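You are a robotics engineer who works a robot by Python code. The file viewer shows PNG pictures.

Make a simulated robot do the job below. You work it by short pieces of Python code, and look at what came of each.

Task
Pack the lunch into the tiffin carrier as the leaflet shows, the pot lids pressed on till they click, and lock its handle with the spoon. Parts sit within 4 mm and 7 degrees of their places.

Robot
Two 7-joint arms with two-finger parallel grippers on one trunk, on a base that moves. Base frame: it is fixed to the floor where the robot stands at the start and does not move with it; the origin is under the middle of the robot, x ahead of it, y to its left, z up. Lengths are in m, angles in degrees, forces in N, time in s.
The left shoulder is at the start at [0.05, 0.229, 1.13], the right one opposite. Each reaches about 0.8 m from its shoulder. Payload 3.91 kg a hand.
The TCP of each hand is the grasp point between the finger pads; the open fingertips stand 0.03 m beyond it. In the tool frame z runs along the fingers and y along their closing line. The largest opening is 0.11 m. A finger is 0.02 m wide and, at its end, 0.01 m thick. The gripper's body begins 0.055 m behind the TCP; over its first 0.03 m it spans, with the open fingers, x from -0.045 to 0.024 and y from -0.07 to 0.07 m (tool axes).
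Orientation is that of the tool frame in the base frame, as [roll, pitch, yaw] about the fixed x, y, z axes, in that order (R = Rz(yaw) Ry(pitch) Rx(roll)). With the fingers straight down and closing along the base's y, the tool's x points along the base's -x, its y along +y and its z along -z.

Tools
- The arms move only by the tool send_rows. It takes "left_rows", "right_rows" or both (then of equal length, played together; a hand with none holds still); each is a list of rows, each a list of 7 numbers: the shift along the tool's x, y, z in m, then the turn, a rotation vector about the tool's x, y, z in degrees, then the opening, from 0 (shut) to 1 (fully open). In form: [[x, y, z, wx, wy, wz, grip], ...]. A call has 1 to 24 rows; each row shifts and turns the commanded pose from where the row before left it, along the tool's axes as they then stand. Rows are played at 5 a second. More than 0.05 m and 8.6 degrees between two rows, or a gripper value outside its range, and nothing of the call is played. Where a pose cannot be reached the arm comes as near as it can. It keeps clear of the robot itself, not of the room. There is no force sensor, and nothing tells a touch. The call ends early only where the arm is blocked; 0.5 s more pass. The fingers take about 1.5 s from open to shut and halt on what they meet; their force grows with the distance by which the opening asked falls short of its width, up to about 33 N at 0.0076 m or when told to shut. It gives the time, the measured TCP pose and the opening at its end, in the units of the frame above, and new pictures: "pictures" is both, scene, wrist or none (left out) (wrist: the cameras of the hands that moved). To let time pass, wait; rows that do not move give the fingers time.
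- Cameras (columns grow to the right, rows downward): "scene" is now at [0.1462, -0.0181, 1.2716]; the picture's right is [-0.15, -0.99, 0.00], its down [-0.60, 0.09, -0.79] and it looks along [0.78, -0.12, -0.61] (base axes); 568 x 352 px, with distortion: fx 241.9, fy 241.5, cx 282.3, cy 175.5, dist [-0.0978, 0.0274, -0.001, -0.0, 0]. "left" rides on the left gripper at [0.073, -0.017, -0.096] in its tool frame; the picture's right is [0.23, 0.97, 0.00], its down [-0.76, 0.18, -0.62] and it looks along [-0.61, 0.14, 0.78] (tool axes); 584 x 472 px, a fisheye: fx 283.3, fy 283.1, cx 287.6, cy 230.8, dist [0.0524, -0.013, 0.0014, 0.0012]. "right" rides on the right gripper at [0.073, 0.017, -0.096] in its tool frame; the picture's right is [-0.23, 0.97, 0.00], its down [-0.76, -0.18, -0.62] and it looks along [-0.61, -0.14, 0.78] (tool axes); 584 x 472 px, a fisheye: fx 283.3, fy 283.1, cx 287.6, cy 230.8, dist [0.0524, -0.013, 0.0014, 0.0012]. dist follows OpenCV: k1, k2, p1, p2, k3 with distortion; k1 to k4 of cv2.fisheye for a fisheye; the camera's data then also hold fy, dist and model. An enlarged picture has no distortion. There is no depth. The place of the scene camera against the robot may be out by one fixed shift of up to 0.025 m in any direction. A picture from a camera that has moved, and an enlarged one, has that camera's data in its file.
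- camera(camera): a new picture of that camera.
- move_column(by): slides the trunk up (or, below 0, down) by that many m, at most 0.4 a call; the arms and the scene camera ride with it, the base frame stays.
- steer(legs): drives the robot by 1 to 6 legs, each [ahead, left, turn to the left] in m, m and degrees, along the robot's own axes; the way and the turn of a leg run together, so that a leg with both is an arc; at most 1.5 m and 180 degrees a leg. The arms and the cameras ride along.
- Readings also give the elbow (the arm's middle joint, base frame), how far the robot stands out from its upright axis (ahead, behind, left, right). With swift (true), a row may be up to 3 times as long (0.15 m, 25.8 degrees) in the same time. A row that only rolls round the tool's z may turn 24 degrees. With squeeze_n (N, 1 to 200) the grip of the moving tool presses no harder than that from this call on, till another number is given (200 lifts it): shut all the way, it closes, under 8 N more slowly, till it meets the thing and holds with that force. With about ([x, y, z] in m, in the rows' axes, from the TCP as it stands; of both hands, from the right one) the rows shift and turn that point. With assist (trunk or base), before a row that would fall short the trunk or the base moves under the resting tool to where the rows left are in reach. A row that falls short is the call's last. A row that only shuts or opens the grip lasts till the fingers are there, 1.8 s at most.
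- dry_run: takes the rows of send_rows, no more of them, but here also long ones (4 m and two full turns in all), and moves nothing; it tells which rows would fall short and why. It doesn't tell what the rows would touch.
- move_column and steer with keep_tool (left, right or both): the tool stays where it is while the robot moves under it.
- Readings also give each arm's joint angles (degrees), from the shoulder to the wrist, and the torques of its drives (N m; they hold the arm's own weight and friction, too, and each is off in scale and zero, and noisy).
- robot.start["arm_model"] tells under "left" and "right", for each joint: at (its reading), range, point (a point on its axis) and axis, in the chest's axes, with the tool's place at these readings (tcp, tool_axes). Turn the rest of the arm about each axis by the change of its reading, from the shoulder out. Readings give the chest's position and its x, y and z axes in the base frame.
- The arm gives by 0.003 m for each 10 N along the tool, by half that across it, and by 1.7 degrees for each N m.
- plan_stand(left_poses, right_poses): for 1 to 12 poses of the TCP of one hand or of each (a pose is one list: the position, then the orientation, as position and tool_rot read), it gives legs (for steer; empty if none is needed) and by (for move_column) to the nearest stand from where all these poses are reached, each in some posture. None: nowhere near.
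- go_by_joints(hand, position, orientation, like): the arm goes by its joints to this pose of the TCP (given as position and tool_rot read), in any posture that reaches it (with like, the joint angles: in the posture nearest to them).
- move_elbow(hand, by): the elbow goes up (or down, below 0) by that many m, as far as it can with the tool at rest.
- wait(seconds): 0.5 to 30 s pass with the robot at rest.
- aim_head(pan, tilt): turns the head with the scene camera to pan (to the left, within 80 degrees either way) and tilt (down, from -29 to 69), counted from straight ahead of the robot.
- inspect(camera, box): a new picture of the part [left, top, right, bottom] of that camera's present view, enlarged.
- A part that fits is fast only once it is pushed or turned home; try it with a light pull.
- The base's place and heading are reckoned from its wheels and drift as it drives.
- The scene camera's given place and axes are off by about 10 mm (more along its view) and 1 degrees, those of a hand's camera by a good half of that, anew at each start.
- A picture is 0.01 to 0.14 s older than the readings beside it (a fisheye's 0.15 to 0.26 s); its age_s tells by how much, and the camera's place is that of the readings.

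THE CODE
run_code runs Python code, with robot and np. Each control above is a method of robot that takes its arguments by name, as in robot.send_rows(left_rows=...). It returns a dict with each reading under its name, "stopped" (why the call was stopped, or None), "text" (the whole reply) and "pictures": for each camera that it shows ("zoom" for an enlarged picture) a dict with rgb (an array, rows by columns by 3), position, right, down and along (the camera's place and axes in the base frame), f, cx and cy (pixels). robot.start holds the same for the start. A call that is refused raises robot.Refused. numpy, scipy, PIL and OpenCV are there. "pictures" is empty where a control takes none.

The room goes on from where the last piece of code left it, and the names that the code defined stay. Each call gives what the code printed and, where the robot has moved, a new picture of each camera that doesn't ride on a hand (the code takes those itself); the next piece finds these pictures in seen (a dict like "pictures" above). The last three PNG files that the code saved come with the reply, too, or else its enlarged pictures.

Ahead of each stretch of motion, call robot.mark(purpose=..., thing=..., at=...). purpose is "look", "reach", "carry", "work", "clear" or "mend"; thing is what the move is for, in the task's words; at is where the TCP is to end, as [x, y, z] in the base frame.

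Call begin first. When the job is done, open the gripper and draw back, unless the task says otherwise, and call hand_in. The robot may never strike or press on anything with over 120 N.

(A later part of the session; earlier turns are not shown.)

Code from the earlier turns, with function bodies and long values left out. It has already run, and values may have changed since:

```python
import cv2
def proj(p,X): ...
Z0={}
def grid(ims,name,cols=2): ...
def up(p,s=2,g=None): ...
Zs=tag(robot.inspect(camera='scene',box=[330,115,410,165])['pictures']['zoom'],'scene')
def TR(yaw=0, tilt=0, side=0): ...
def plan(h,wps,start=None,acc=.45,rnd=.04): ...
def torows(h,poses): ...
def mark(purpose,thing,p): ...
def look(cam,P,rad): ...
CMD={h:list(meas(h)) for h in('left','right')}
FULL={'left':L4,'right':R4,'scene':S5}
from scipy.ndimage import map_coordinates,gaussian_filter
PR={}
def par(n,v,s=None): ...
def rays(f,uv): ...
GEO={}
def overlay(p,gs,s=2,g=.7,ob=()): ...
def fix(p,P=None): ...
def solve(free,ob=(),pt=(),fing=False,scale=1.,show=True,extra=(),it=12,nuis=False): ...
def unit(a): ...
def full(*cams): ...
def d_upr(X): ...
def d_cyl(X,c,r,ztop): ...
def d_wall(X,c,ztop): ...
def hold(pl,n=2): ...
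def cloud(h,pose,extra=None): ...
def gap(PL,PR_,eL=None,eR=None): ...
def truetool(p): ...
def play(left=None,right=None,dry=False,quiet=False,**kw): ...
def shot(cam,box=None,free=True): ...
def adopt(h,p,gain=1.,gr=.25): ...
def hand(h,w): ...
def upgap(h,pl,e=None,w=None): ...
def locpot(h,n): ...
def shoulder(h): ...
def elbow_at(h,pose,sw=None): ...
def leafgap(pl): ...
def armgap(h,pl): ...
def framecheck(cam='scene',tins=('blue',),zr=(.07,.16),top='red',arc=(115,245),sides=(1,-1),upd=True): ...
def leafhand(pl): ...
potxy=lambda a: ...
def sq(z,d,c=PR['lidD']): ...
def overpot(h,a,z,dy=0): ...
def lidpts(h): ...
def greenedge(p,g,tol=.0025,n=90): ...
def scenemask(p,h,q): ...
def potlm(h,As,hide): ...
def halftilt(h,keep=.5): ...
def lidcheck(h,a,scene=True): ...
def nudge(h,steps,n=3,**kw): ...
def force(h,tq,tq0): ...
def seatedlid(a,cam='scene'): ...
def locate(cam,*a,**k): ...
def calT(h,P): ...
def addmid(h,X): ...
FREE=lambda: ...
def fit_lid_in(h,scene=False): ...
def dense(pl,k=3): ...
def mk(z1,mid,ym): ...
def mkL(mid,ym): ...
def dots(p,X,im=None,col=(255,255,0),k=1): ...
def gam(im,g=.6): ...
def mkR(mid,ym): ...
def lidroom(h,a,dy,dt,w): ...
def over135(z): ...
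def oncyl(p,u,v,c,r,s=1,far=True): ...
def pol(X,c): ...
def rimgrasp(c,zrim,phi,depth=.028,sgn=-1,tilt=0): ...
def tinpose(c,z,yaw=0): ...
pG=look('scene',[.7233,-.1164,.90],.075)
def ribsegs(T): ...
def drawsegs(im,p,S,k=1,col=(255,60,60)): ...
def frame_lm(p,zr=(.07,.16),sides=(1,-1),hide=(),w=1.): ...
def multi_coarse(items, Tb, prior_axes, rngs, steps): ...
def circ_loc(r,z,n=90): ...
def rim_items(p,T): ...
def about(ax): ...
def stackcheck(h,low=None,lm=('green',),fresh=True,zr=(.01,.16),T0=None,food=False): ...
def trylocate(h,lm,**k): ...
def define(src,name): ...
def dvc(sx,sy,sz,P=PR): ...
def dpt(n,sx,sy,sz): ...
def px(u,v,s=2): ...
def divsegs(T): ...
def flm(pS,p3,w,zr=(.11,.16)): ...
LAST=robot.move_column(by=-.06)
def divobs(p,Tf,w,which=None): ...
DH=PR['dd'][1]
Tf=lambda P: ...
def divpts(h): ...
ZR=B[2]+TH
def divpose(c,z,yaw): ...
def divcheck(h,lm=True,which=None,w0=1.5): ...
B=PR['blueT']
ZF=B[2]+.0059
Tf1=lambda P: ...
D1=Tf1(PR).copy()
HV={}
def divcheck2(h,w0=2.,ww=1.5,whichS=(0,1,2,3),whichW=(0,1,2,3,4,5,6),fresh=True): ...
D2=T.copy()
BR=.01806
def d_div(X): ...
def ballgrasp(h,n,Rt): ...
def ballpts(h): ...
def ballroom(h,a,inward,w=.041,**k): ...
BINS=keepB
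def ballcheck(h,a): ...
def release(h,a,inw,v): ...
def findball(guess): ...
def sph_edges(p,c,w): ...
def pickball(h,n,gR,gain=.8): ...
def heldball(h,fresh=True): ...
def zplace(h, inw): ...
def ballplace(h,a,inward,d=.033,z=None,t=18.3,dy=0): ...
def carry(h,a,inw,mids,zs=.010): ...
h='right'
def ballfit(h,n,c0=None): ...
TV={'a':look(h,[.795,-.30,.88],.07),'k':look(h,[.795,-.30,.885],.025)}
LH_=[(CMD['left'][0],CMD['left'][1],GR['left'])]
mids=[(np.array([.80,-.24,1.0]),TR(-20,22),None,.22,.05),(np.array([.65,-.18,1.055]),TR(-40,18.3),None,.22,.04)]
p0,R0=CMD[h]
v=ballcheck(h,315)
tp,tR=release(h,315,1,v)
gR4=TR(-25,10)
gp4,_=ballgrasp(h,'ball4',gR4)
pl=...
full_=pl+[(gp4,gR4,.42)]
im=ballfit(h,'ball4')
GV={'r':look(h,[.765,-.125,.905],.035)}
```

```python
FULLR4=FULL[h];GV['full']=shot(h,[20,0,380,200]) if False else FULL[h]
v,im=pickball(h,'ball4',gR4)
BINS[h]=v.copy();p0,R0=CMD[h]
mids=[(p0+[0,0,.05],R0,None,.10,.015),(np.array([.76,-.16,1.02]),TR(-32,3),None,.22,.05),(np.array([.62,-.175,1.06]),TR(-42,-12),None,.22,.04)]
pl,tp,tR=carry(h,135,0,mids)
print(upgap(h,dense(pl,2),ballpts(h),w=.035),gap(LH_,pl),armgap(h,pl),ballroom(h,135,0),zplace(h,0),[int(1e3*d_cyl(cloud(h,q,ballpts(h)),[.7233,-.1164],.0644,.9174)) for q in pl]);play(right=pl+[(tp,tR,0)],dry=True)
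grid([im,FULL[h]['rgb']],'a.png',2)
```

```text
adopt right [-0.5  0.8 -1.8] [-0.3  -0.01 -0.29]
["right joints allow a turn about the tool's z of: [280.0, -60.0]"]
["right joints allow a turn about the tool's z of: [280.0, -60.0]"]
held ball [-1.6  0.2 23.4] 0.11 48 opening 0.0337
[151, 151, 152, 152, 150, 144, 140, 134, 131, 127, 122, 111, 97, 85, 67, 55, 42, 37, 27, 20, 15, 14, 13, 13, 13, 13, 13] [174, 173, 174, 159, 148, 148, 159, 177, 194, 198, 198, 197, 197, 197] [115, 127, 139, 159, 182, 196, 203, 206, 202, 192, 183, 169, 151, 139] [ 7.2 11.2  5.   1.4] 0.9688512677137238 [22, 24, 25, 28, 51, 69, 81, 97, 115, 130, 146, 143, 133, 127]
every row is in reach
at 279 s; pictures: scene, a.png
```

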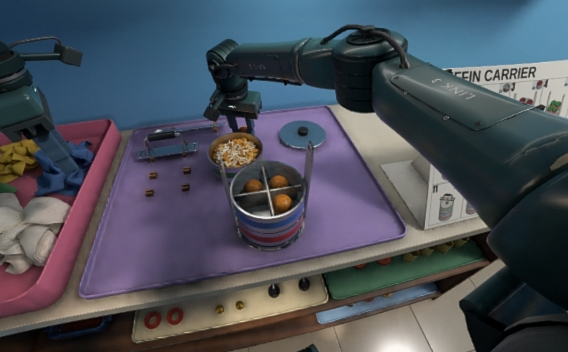

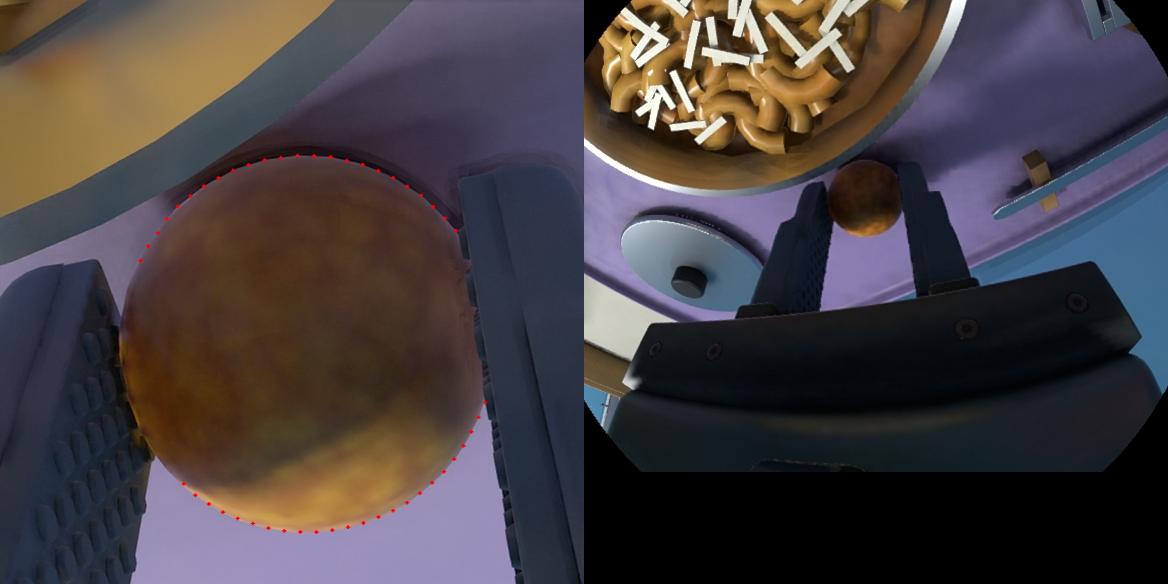

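```python
HV['tip3']=look(h,[.883,-.08,.882],.025);GV['r2']=look(h,[.755,-.125,.905],.035);GV['full2']=FULL[h];TV['c']=look(h,[.795,-.30,.88],.07)
mark('carry','sweet',tp)
play(right=hold(pl,3))
v=ballcheck(h,135)
grid([up(GV['r'],2,.8)],'b.png',1)
```

```text
["right joints allow a turn about the tool's z of: [250.0, -110.0]"]
right [ 0.5333 -0.1479  1.0032] [-45.04 -18.2    0.18] err mm [0.4 0.1 1.6] deg [-0.2   0.06 -0.04] open 0.0337 q [96.0, 49.6, -96.0, 116.5, -72.1, 76.8, -56.5] elb [ 0.5046 -0.4788  1.1989]
located right [('blueO', 0.12), ('blueIn', 0.11)] resid [ 0.2  0.4 -0.1]
held ball [-1.6  0.1 23.4] 0.11 46 opening 0.0337
ball - tin axis [ 33.  134.1 113.6] true-CMD [0.4 0.5 0.6]
at 283 s; pictures: scene, a.png, b.png
```

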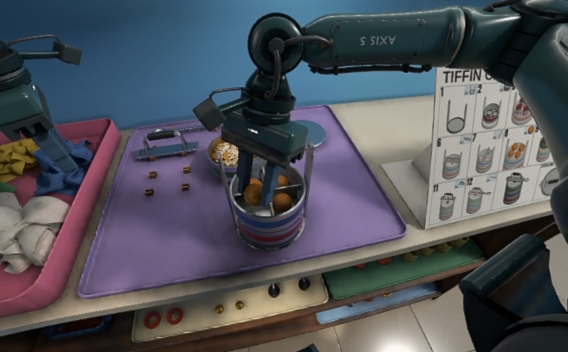

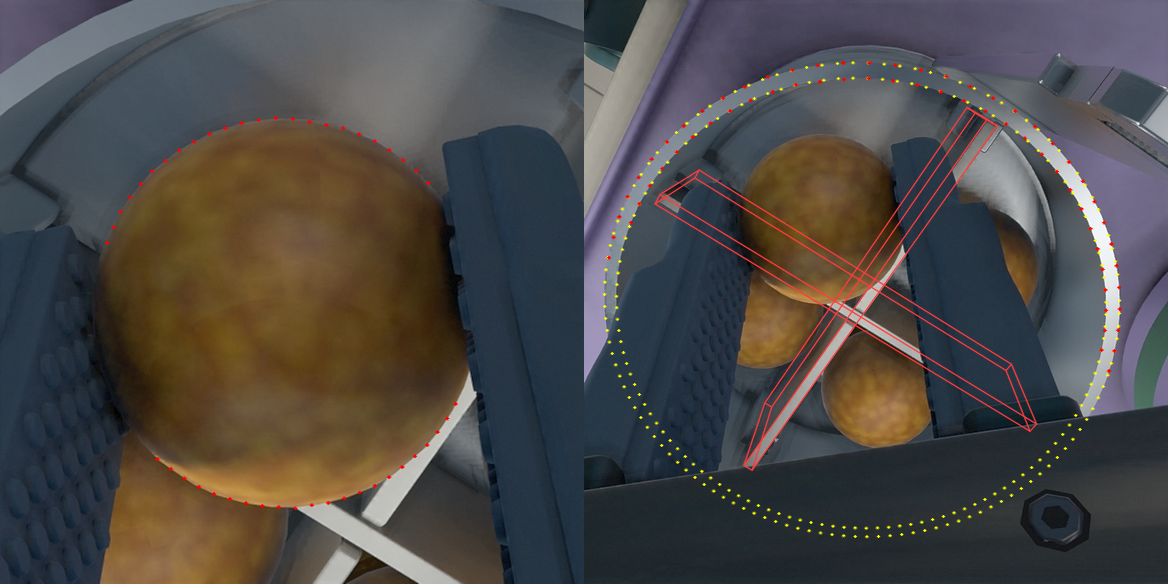

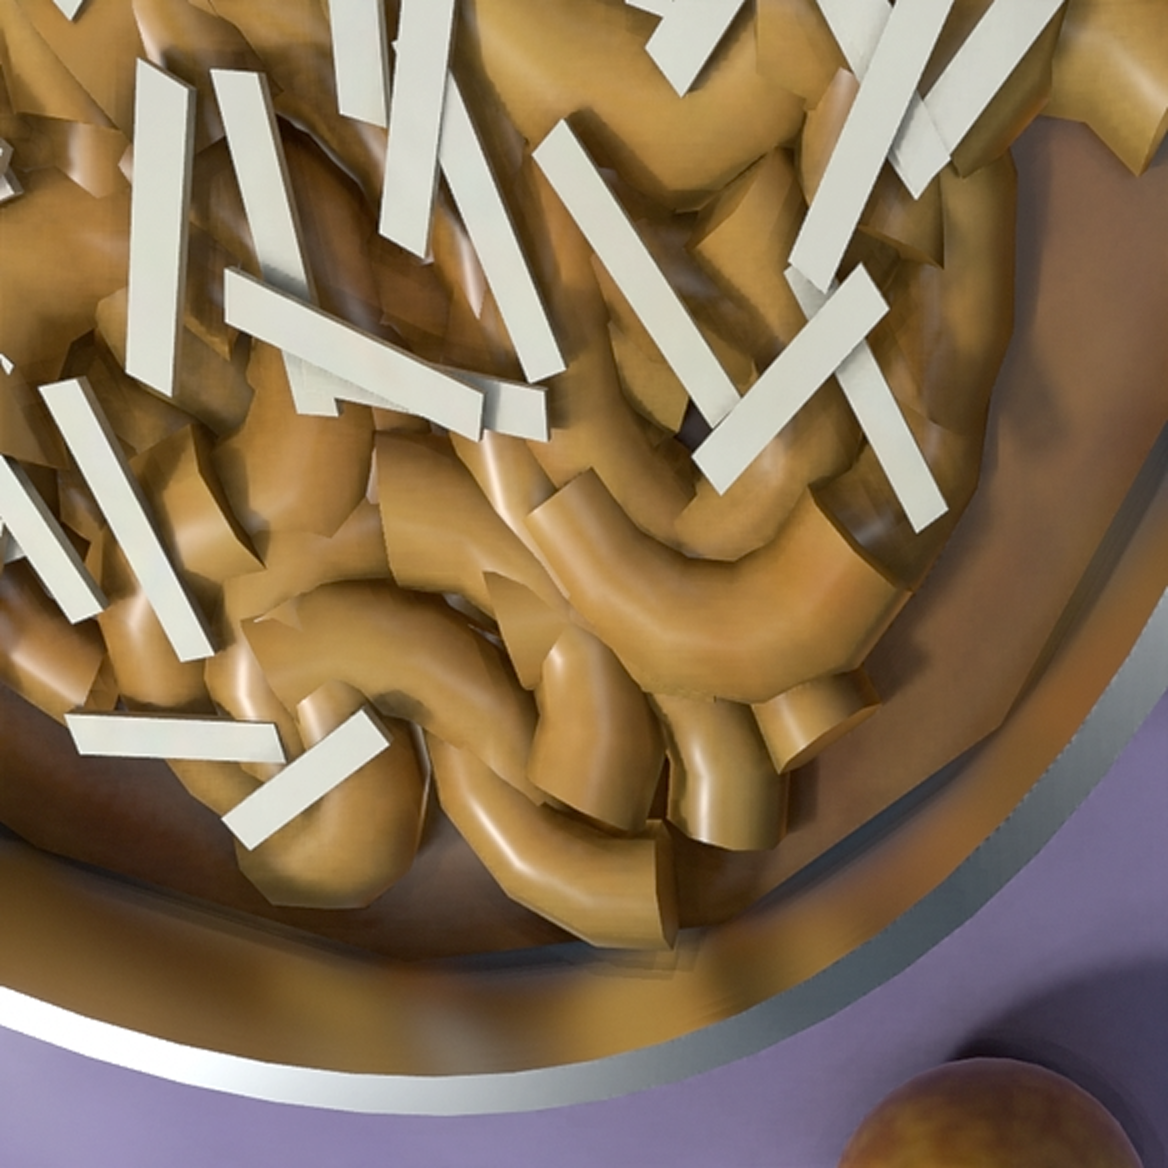

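```python
tp,tR=release(h,135,0,v)
cG=np.array([.7233,-.1164])
print('sauce edge, scene',[pol(oncyl(pG,u,v_,cG,.0595,2),cG) for u,v_ in((560,76),(420,100),(300,165),(780,95),(900,160))])
print('sauce edge, right',[pol(oncyl(GV['r'],u,v_,cG,.0595,2),cG) for u,v_ in((410,957),(1000,725),(750,910),(60,850))])
grid([up(GV['r2'],2,.8)],'a.png',1)
pG2=look('scene',[.7233,-.1164,.90],.075)
```

```text
adopt right [0.4 0.5 0.6] [-0.15 -0.05 -0.07]
room [ 7.2 11.1  5.   1.4]
["right joints allow a turn about the tool's z of: [250.0, -110.0]"]
["right joints allow a turn about the tool's z of: [250.0, -110.0]"]
sauce edge, scene [array([59.5, -0.8, 34.9]), array([59.5, 21.2, 37.3]), array([59.5, 43.3, 37.9]), array([ 59.5, -36.3,  34.7]), array([ 59.5, -61.1,  34.8])]
sauce edge, right [array([ 59.5, -44.5,  34.2]), array([59.5,  7. , 38.6]), array([ 59.5, -16.4,  36. ]), array([ 59.5, -69.5,  33.4])]
at 285 s; pictures: scene, a.png
```

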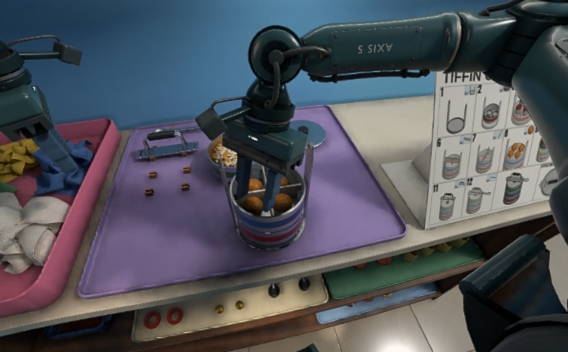

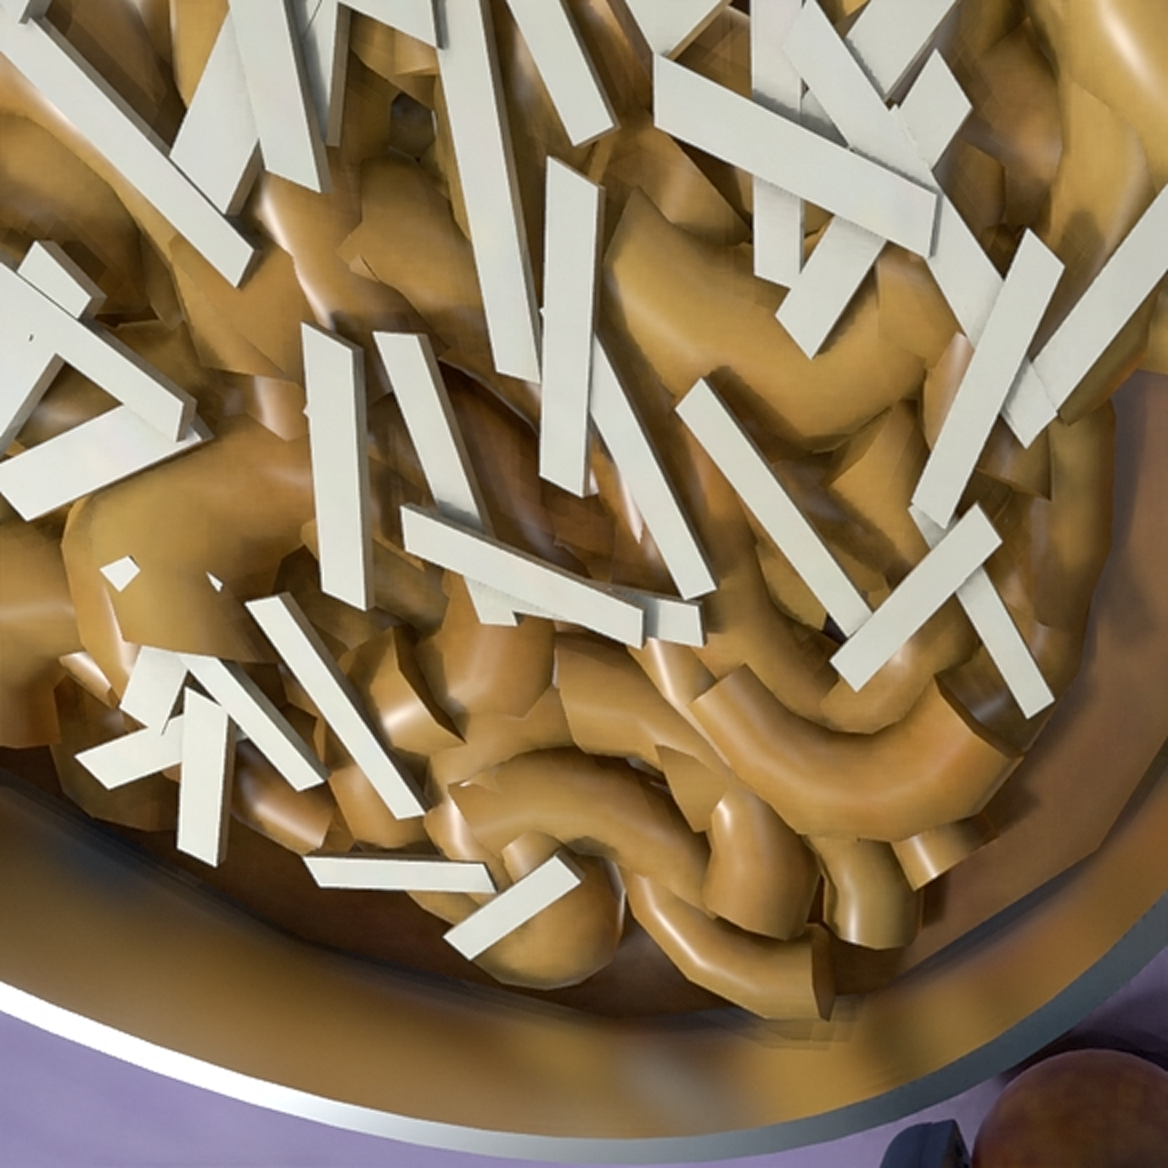

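```python
PHI=12
gp,gR=rimgrasp(cG,.9175,PHI,depth=.0145)
pl=plan(h,[(np.r_[tp[:2],1.045],tR,.041,.15,.015),(np.array([.62,-.17,1.06]),TR(-52,-10),.03,.2,.03),(np.r_[gp[:2]+[-.02,-.01],1.02],TR(-74,-1),.018,.22,.05),(gp+[0,0,.026],gR,.014,.15)])
full_=pl+[(gp,gR,.1)]
u=upgap(h,dense(pl,2));print(u,gap(LH_,full_),armgap(h,full_),elbow_at(h,full_[-1])[2]);assert min(u)>=7
t_=robot.dry_run(right_rows=torows(h,full_))['text'];print(t_);assert 'every row' in t_
mark('reach','green tin',gp)
play(right=hold(pl,3))
ps,ob=locate(h,tins=('green',),use_loose=False)
print(np.round(1e3*(truetool(FULL[h])[:3,3]-CMD[h][0]),1))
full('scene');ps2,os_=locate('scene',tins=('blue',),use_loose=False);pS=look('scene',D1[:3,3]+[0,0,.02],.07)
HV['r_h']=look(h,[.797,-.005,.89],.03)
grid([FULL[h]['rgb'],overlay(ps[0][0],ps[0][1],1,ob=ob)],'a.png',2);grid([drawsegs(up(pS,2,.7),pS,np.vstack([divsegs(D1)[:0],divsegs(D2)[:0]]),2)],'b.png',1)
```

```text
[11, 11, 11, 13, 16, 24, 40, 45, 55, 72, 83, 94, 101, 108, 119, 128, 139, 145, 151, 155, 156, 158, 160] [197, 197, 195, 191, 171, 139, 113, 103, 110, 123, 138, 146, 153] [139, 164, 180, 191, 198, 196, 190, 181, 166, 150, 133, 125, 109] 0.5844550484504194
every row is in reach
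["right joints allow a turn about the tool's z of: [230.0, -110.0]"]
right [ 0.7826 -0.1022  0.9608] [-77.9   0.2  -0.1] err mm [-1.8  1.2  1.8] deg [-0.17 -0.14  0.1 ] open 0.0138 q [91.8, 13.4, -102.8, 44.2, -80.1, 82.7, -58.1] elb [ 0.5534 -0.294   1.1866]
located right [('green', 0.1), ('greenI', 0.08)] resid [-0.6  0.1 -0.1]
[-1.9  0.9  0.7]
located scene [('blueO', 0.07), ('blueIn', 0.06)] resid [-1.  -0.4 -0.5]
at 288 s; pictures: scene, a.png, b.png
```

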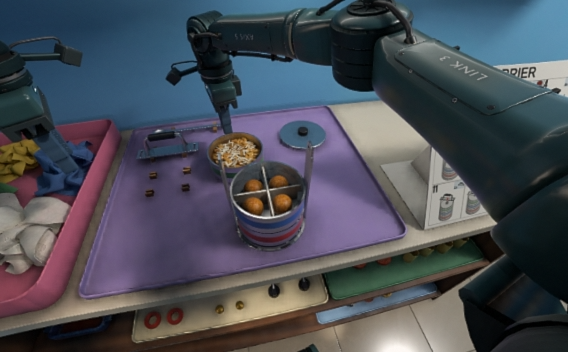

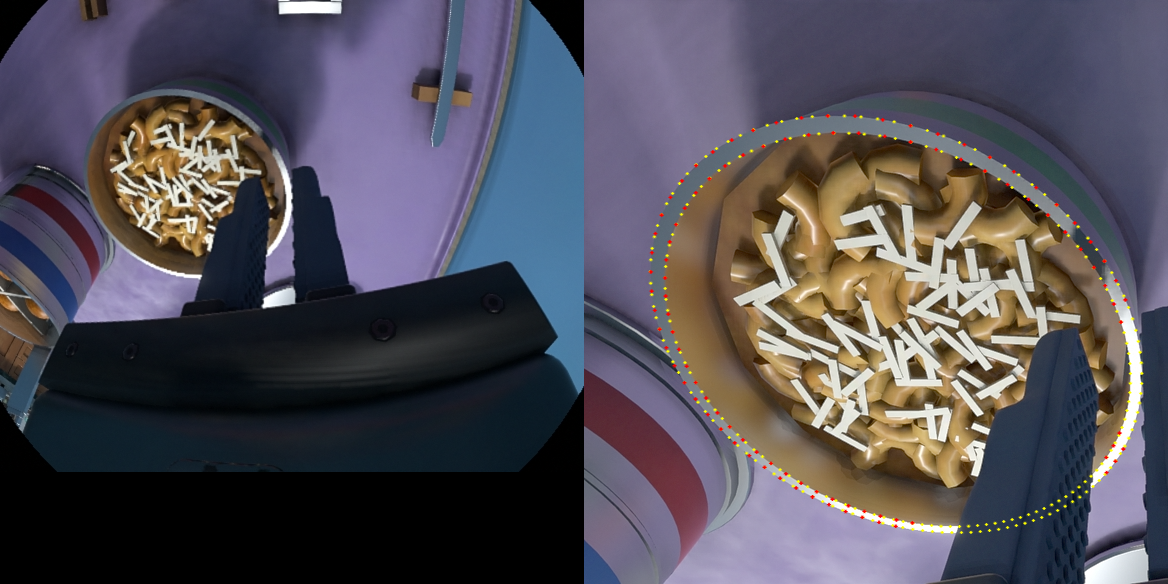

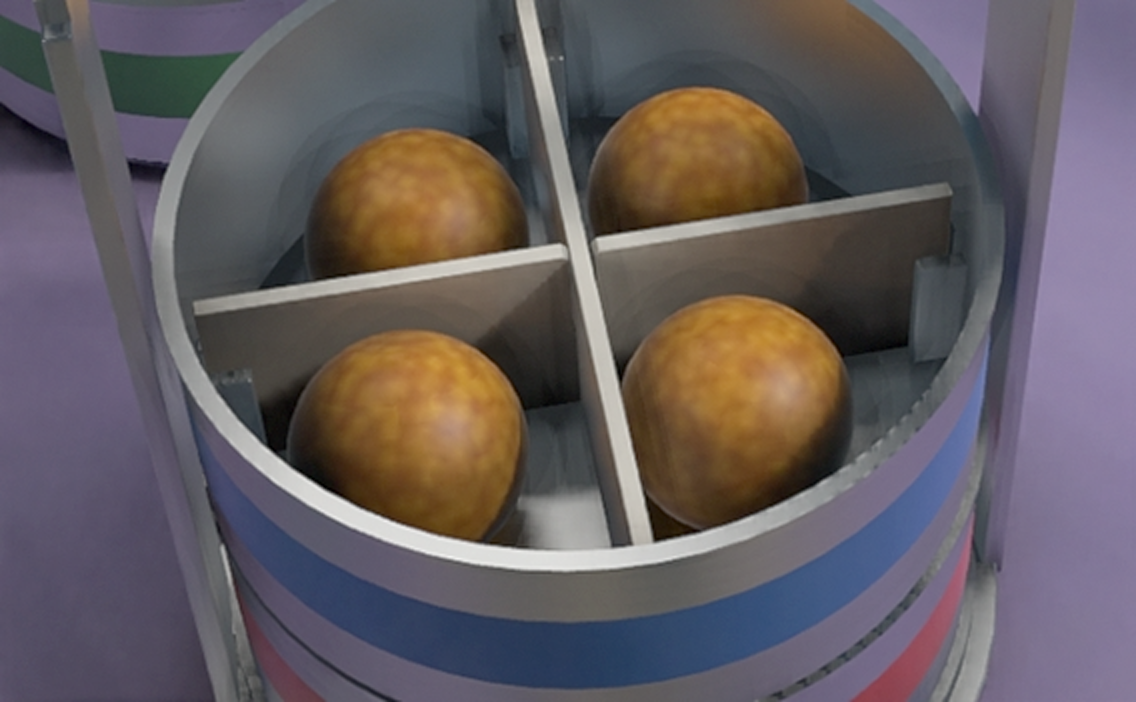

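```python
for a in(45,135,225,315):
    par('hb',np.r_[B[:2]+.033*unit(a)[:2],ZF+BR],[.004,.004,.0002]);GEO['hb']=lambda P:('s',P['hb'],BR)
    im_=pS['rgb'].astype(float);m=((im_[...,0]>1.4*im_[...,2]+8)&(im_[...,1]>1.05*im_[...,2])).astype(np.uint8)
    for w in(14,8,4):
        q=sph_edges(pS,PR['hb'],w);u0=proj(fix(pS),PR['hb'])[0];q=q[q[:,1]<u0[1]+8];rs=solve(['hb'],[(pS,'hb',q)],show=False,scale=.7)
    print(a,pol(PR['hb'],B),np.round(1e3*(PR['hb'][:2]-B[:2]),1),np.round(np.median(abs(rs[0])),2))
def walk(o,path,out,depth=0):
    if isinstance(o,dict) and 'rgb' in o and 'along' in o: out.append((path,o));return
    if depth>2: return
    if isinstance(o,dict):
        for k,x in list(o.items()): walk(x,path+'[%r]'%k,out,depth+1)
    elif isinstance(o,(list,tuple)) and len(o)<60:
        for k,x in enumerate(o): walk(x,path+'[%d]'%k,out,depth+1)
allp=[]
for k,x in list(globals().items()):
    if not k.startswith('_') and k not in('allp',): walk(x,k,allp)
c8=np.array([.55,-.62,.99]);seenid=set()
for nme,p in allp:
    if id(p) in seenid or 'position' not in p: continue
    seenid.add(id(p))
    try:
        u=proj(p,c8)[0];dep=(c8-np.array(p['position']))@p['along'];H_,W_=p['rgb'].shape[:2]
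        if dep>0 and 0<u[0]<W_ and 0<u[1]<H_ and p['f']/dep>900: print(nme,round(p['f']/dep),np.round(u))
    except Exception as ex: pass
import glob;print(len(glob.glob('*.png')),sorted(glob.glob('*.png'))[:60])
```

```text
45 [33.  47.1 74.3] [22.5 24.2] 0.07
135 [ 32.7 134.3  74.3] [-22.8  23.4] 0.43
225 [  29.6 -138.4   74.3] [-22.1 -19.6] 0.15
315 [ 31.7 -44.8  74.3] [ 22.5 -22.3] 0.15
Traceback (most recent call last):
  File "code201", line 16, in <module>
    if not k.startswith('_') and k not in('allp',): walk(x,k,allp)
                                                    ~~~~^^^^^^^^^^
  File "code201", line 11, in walk
    for k,x in list(o.items()): walk(x,path+'[%r]'%k,out,depth+1)
                                            ~~~~~~^~
TypeError: not all arguments converted during string formatting
at 288 s; pictures: none, as the robot has not moved
```

```python
def walk(o,path,out,depth=0):
    if isinstance(o,dict) and 'rgb' in o and 'along' in o: out.append((path,o));return
    if depth>2: return
    if isinstance(o,dict):
        for k,x in list(o.items()): walk(x,path+'['+repr(k)+']',out,depth+1)
    elif isinstance(o,(list,tuple)) and len(o)<60:
        for k,x in enumerate(o): walk(x,path+'[%d]'%k,out,depth+1)
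allp=[]
for k,x in list(globals().items()):
    if not k.startswith('_') and k not in('allp',): walk(x,k,allp)
c8=np.array([.55,-.62,.99]);seenid=set()
for nme,p in allp:
    if id(p) in seenid or 'position' not in p: continue
    seenid.add(id(p))
    try:
        u=proj(p,c8)[0];dep=(c8-np.array(p['position']))@p['along'];H_,W_=p['rgb'].shape[:2]
        if dep>0 and -200<u[0]<W_+200 and -200<u[1]<H_+200 and p['f']/dep>900: print(nme,round(p['f']/dep),np.round(u))
    except Exception as ex: pass
import glob;print(len(glob.glob('*.png')),sorted(glob.glob('*.png'))[:60])
```

```text
L0 976 [-61. 194.]
Z0['D'] 1298 [732.  10.]
ZR0 1223 [-162.  473.]
ST['pictures']['left'] 1164 [-84. 165.]
P 1876 [557.  -6.]
Zs 2283 [115. 191.]
g 1585 [661. 341.]
Z1['b'] 1462 [-81. 288.]
ZF2 1557 [569. 240.]
R3 1073 [506. 136.]
V2['Sframe'] 1778 [556. 321.]
V3['Sblue'] 1668 [763.  43.]
V3['Sframe'] 1906 [580. 371.]
F2 966 [114. 762.]
A6 1669 [763.  43.]
B6 1667 [762.  44.]
C5 1659 [759.  48.]
p2 1170 [735. 757.]
GV['full'] 2045 [-107.  306.]
GV['full2'] 2474 [-118.  329.]
3 ['a.png', 'b.png', 'c.png']
at 288 s; pictures: none, as the robot has not moved
```

```python
grid([up(Zs,2,.9)],'a.png',1);grid([up(Z0['D'],2,.9)],'b.png',1)
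```

```text
at 288 s; pictures: a.png, b.png
```

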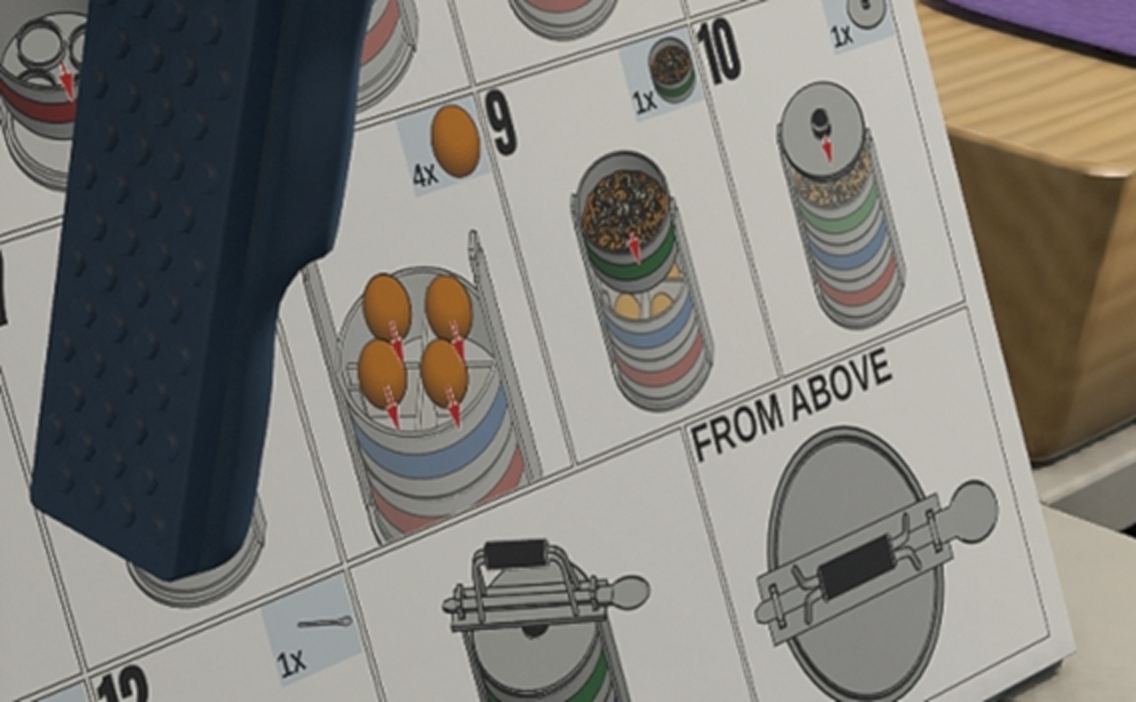

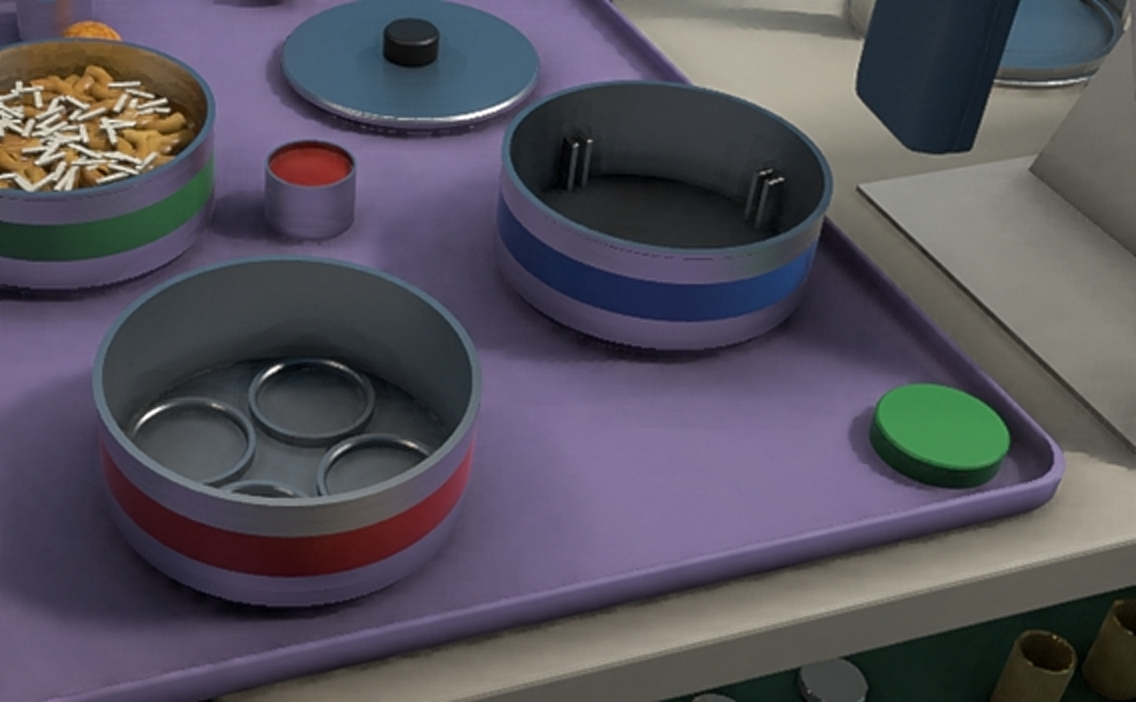

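```python
c225=np.r_[B[:2]+[-.0221,-.0196],ZF+BR];goal=np.r_[B[:2]+[-.0238,-.0238],ZF+BR]
def rollpose(c,yaw,t,xo=.001): Rt=TR(yaw,t);return c-(BR+.03)*Rt[:,2]-xo*Rt[:,0],Rt
for yaw in(-90,-100,-110):
    for t in(8,10,13):
        p,Rt=rollpose(c225,yaw,t);b,f=hand(h,.0);o=[]
        for s in(0,.5,1):
            pp=p+2*s*(goal-c225)+[0,0,-.0015];o.append([min(d_upr(b@Rt.T+pp+[0,0,dz]) for dz in(0,.005,.01,.02)),d_div(f@Rt.T+pp),d_wall(f@Rt.T+pp,B,ZR)])
        print(yaw,t,np.round(1e3*np.min(o,0),1))
```

```text
-90 8 [8.3 5.5 9.5]
-90 10 [12.4  4.7 10. ]
-90 13 [15.6  3.6 10.7]
-100 8 [7.  3.9 9.8]
-100 10 [10.3  3.1 10.4]
-100 13 [13.5  2.  11.2]
-110 8 [10.8  2.8 10.5]
-110 10 [11.7  2.  11.1]
-110 13 [15.2  0.9 12. ]
at 288 s; pictures: none, as the robot has not moved
```

```python
GH=(CMD[h][0].copy(),CMD[h][1].copy())
rp,rR=rollpose(c225,-92,10)
pl=plan(h,[(CMD[h][0]+[-.02,-.01,.05],TR(-80,1),.01,.18,.03),(np.array([.62,-.17,1.05]),TR(-88,7),.003,.22,.04),(np.r_[rp[:2],1.035],rR,0.,.18,.015),(rp+[0,0,.008],rR,0.,.08)])
u=upgap(h,dense(pl,2));print(u,gap(LH_,pl));assert min(u)>=8
mark('mend','sweet',rp)
play(right=hold(pl,3))
full(h);ps,ob=locate(h,tins=('blue',),use_loose=False);full('scene');ps2,os_=locate('scene',tins=('blue',),use_loose=False)
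def sweets(views,As=(45,135,225,315),show=True):
    ims=[];res={}
    for a in As:
        par('hb',np.r_[B[:2]+.033*unit(a)[:2],ZF+BR] if a not in SW else SW[a],[.003,.003,.0004]);GEO['hb']=lambda P:('s',P['hb'],BR)
        ps_=[look(c,PR['hb'],.025) for c in views]
        for w in(16,8,4):
            ob=[]
            for p in ps_:
                q=sph_edges(p,PR['hb'],w)
                if len(q):
                    o,d=rays(fix(p),q);X=o+d*((ZF+DH-o[2])/d[:,2])[:,None];L=(X[:,:2]-B[:2])*np.sign(unit(a)[:2]);X2=o+d*((ZR-o[2])/d[:,2])[:,None]
                    q=q[(L.min(1)>.0025)&(np.hypot(*(X2[:,:2]-B[:2]).T)<.060)]
                if len(q)>6: ob.append((p,'hb',q))
            rs=solve(['hb'],ob,show=False,scale=.7)
        res[a]=SW[a]=PR['hb'].copy();print(a,np.round(1e3*(PR['hb']-np.r_[B[:2],ZF+BR]),1),[(len(o[2]),round(float(np.median(abs(r))),2)) for o,r in zip(ob,rs)])
        ims+=[overlay(p,[],1,ob=ob) for p in ps_]
    if show: grid(ims[:6],'a.png',3)
    return res
SW={225:c225.copy()}
sweets([h,'scene'],(225,135,315));print(np.round(1e3*(truetool(FULL[h])[:3,3]-CMD[h][0]),1))
```

```text
[155, 152, 146, 133, 121, 105, 89, 76, 67, 61, 61, 58, 48, 44, 41, 40, 38, 38, 37, 37, 31, 27, 23] [138, 123, 108, 102, 109, 124, 139, 157, 165, 166, 166, 167]
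["right joints allow a turn about the tool's z of: [170.0, -170.0]"]
right [ 0.5281 -0.1768  0.9954] [-92.    9.9  -0. ] err mm [-2.3  2.5 -0.2] deg [ 0.1 -0.  -0. ] open 0.0 q [106.1, 40.2, -107.6, 121.2, -82.2, 87.7, 4.3] elb [ 0.5212 -0.4415  1.2446]
located right [('blueO', 0.14), ('blueIn', 0.16)] resid [ 0.2 -0.  -0.1]
located scene [('blueO', 0.06), ('blueIn', 0.08)] resid [-0.7 -0.5 -0.6]
225 [-21.2 -19.6  -0.3] [(16, 0.18), (30, 0.26)]
135 [-23.2  23.7  -0.2] [(35, 0.36), (21, 0.37)]
315 [ 22.5 -22.1   0.4] [(44, 0.18), (17, 0.47)]
[-1.   1.3 -0.7]
at 291 s; pictures: scene, a.png
```

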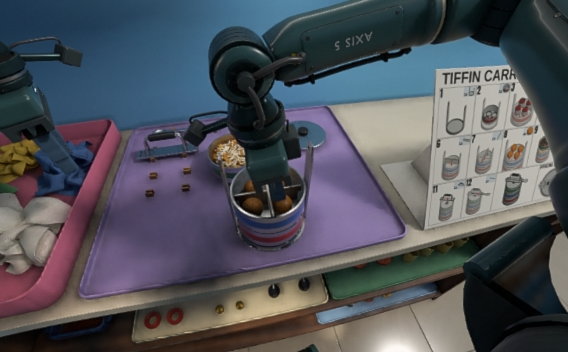

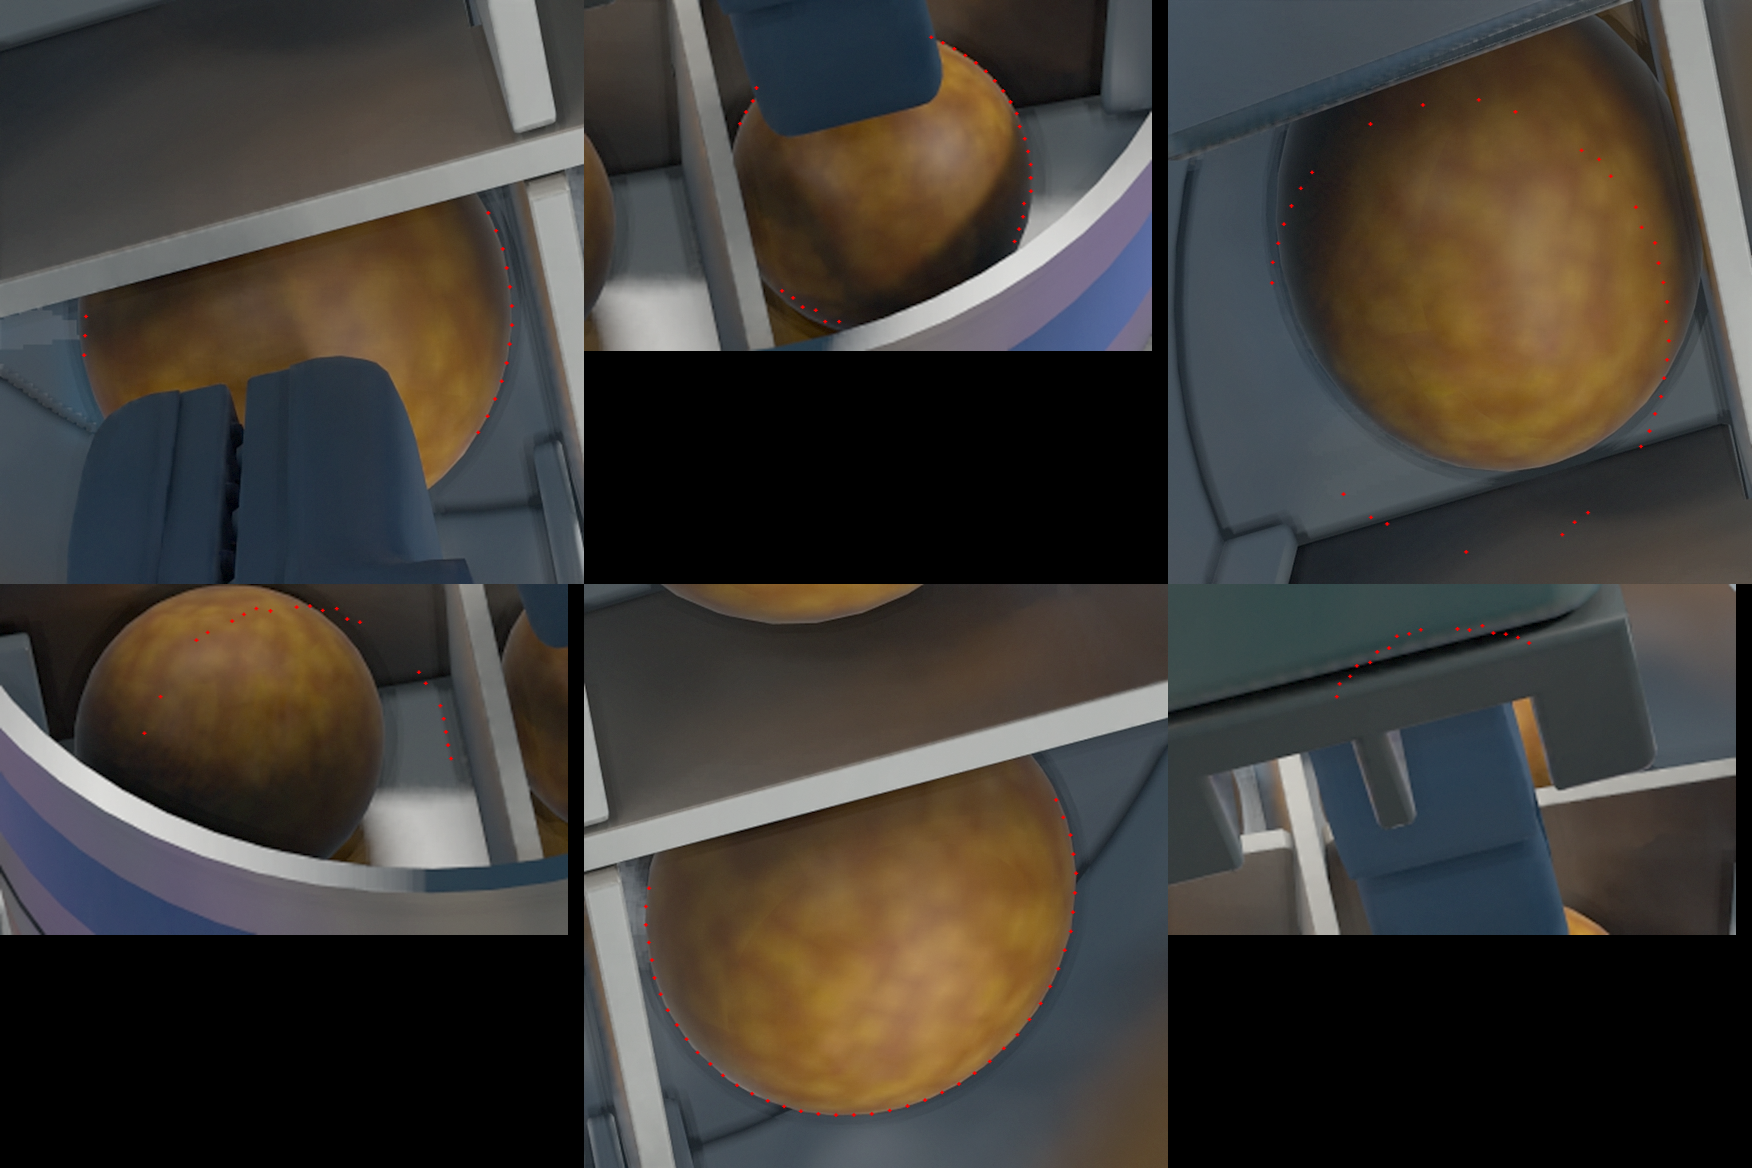

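```python
def sph_outline(f,c,n=72):
    d=c-f['position'];L=np.linalg.norm(d);d=d/L;u=np.cross(d,[1,0,0.]);u/=np.linalg.norm(u);v=np.cross(d,u);a=np.linspace(0,2*np.pi,n,endpoint=False)
    E=np.cos(a)[:,None]*u+np.sin(a)[:,None]*v;U=proj(f,c-d*BR*BR/L+E*BR*np.sqrt(1-(BR/L)**2));nr=U-U.mean(0);nr/=np.linalg.norm(nr,axis=1)[:,None];return U,nr
def sph_coarse(ps_,a):
    best=(-1e9,None);ms=[]
    for p in ps_:
        im_=cv2.GaussianBlur(p['rgb'],(0,0),1.5).astype(float);ms.append((fix(p),np.clip(((im_[...,0]+3)/(im_[...,2]+3)-1.0)*2.5,0,1)))
    s=np.sign(unit(a)[:2])
    for x in np.arange(.018,.038,.0005):
        for y in np.arange(.018,.038,.0005):
            c=np.r_[B[:2]+s*[x,y],ZF+BR];sc=0
            for f,m in ms:
                U,nr=sph_outline(f,c);sc+=(map_coordinates(m,(U-7*nr).T[::-1],order=1)-map_coordinates(m,(U+7*nr).T[::-1],order=1)).sum()
            if sc>best[0]: best=(sc,c)
    return best[1]
for a,vs in((45,[h]),(135,[h,'scene']),(225,[h,'scene']),(315,[h])):
    SW[a]=sph_coarse([look(c,np.r_[B[:2]+.036*unit(a)[:2],ZF+BR],.032) for c in vs],a);print(a,np.round(1e3*(SW[a][:2]-B[:2]),1))
sweets([h],(315,),False);sweets([h,'scene'],(225,135,45))
```

```text
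45 [23.  23.5]
135 [-18.5  30. ]
225 [-21.5 -20. ]
315 [ 22.5 -22.5]
315 [ 22.5 -22.    0.4] [(45, 0.14)]
225 [-21.3 -19.6  -0.3] [(16, 0.19), (30, 0.28)]
135 [-18.5  30.6   0.1] [(48, 0.13), (47, 0.13)]
45 [22.6 24.6  0.6] [(72, 0.43), (30, 0.54)]
at 291 s; pictures: a.png
```

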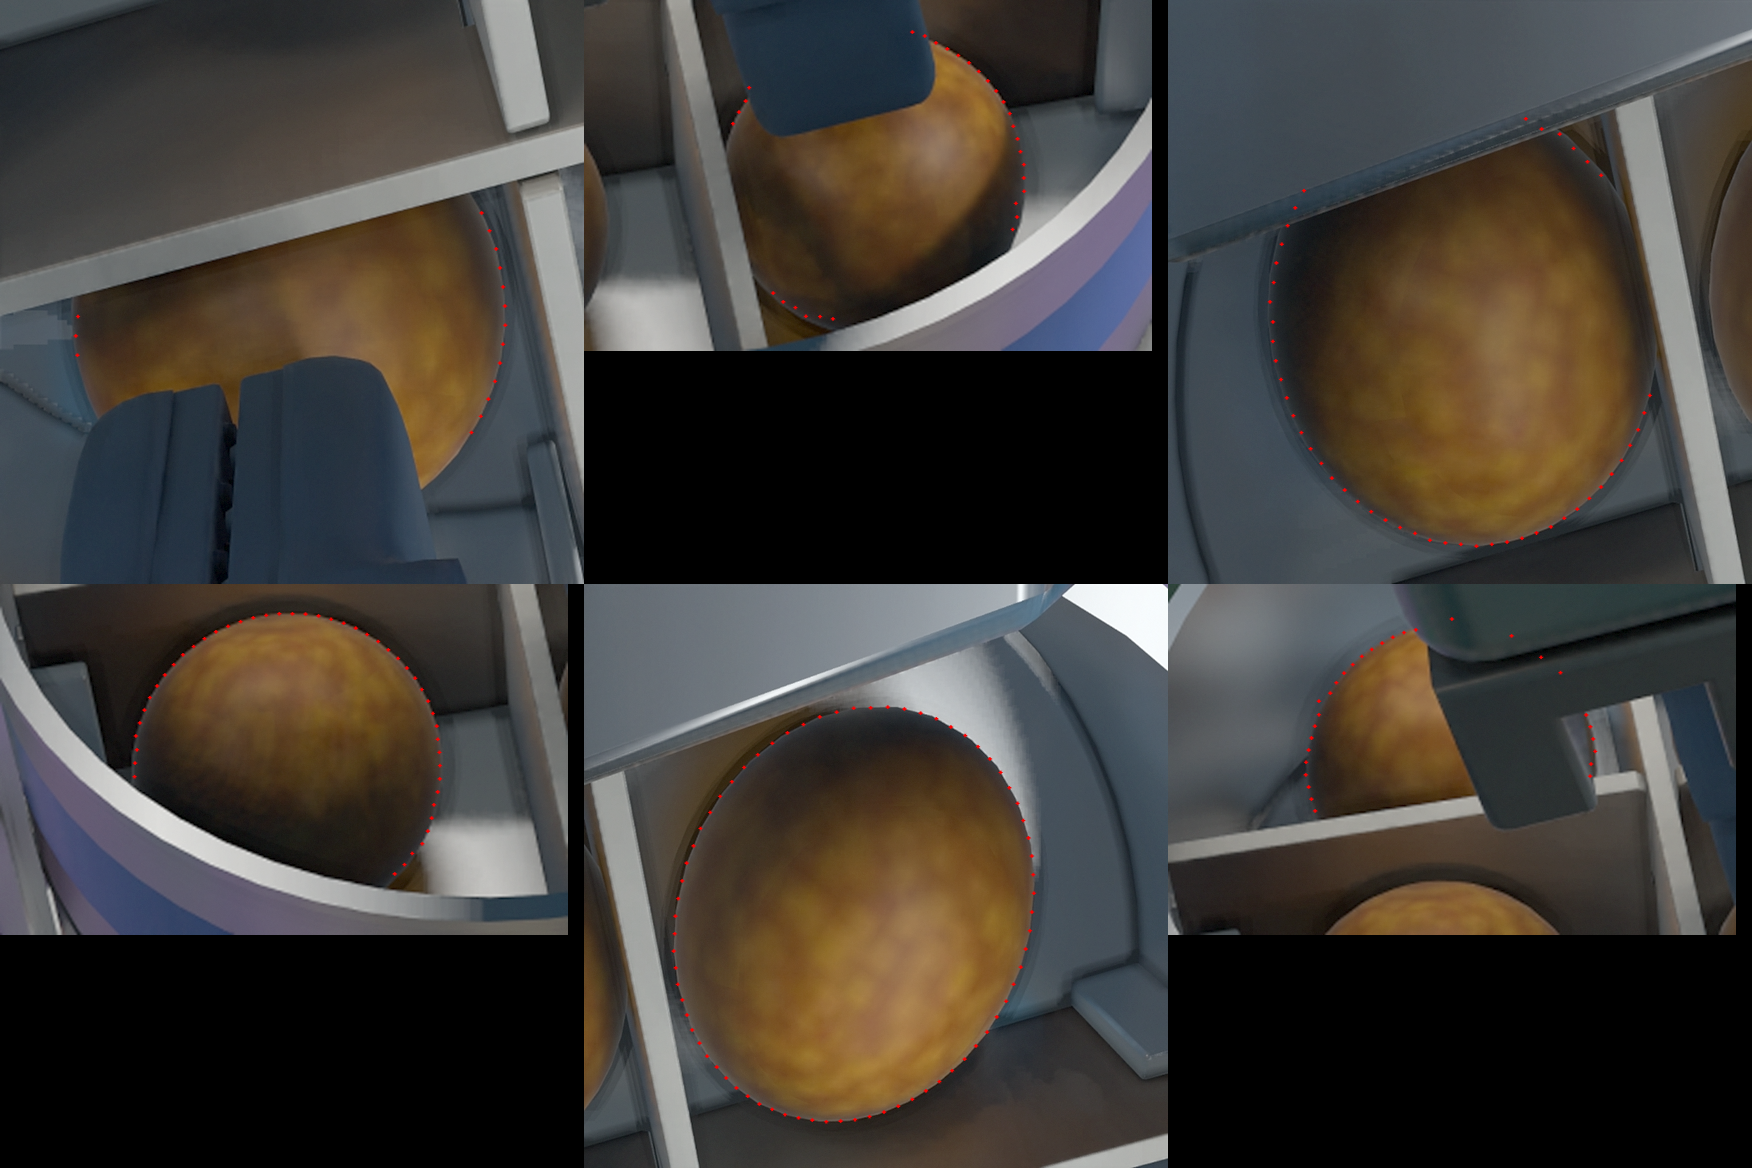

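```python
adopt(h,FULL[h],.9,.3)
def rollplan(a,yaw,t,xo,press=.0014):
    c=SW[a].copy();c[2]=ZF+BR;g=np.r_[B[:2]+.0238*np.sign(unit(a)[:2]),c[2]];d=g-c
    Rt=TR(yaw,t);p=c-(BR+.03)*Rt[:,2]-xo*Rt[:,0]+Rt[:,1]*(-d@Rt[:,1]/2)*-1*0
    p=p-Rt[:,1]*(d@Rt[:,1])/2
    b,f=hand(h,0.);o=[]
    for s in(0,.5,1):
        pp=p+2*s*d+[0,0,-press];o.append([min(d_upr(b@Rt.T+pp+[0,0,dz]) for dz in(0,.005,.01,.02)),d_div(f@Rt.T+pp),d_wall(f@Rt.T+pp,B,ZR)])
    print('roll',np.round(1e3*d,1),'room',np.round(1e3*np.min(o,0),1));return p+[0,0,-press],Rt,2*d
p1,R1,d1=rollplan(225,-92,10,.001);p2,R2,d2=rollplan(135,-92,0,-.003)
tq0=np.array(LAST['right_joint torques'])
play(right=hold(plan(h,[(p1+[0,0,.004],R1,None,.02,.001),(p1,R1,None,.012)]),1),quiet=True);print(force(h,LAST['right_joint torques'],tq0))
mark('mend','sweet',p1+d1)
pl=plan(h,[(p1+d1,R1,None,.012,0.)]);pl=hold(pl,1)+plan(h,[(p1+d1+[0,0,.012],R1,None,.025,.004),(p2+[0,0,.012],R2,None,.08)],start=(p1+d1,R1))
print(upgap(h,pl))
play(right=hold(pl,3),quiet=True)
full(h);ps,ob=locate(h,tins=('blue',),use_loose=False);full('scene');ps2,os_=locate('scene',tins=('blue',),use_loose=False)
SW[225]=sph_coarse([look(c,np.r_[B[:2]+.036*unit(225)[:2],ZF+BR],.032) for c in['scene']],225)
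sweets(['scene'],(225,));print(np.round(1e3*(truetool(FULL[h])[:3,3]-CMD[h][0]),1))
```

```text
adopt right [-1.   1.3 -0.7] [ 0.12 -0.08 -0.03]
roll [-2.5 -4.2  0. ] room [11.8  4.4 10.2]
roll [-5.3 -6.8  0. ] room [9.1 2.7 9.6]
["right joints allow a turn about the tool's z of: [170.0, -170.0]"]
[-0.3  1.  -2.1]
[18, 16, 14, 13, 11, 11, 14, 17, 20, 28, 29, 17, 10]
["right joints allow a turn about the tool's z of: [170.0, -170.0]"]
located right [('blueO', 0.1), ('blueIn', 0.1)] resid [ 1.1 -0.6 -0.1]
located scene [('blueO', 0.13), ('blueIn', 0.16)] resid [-1.2 -0.4  0.2]
225 [-19.2 -20.2   0. ] [(40, 0.14)]
[0.5 0.4 0.2]
at 295 s; pictures: scene, a.png
```

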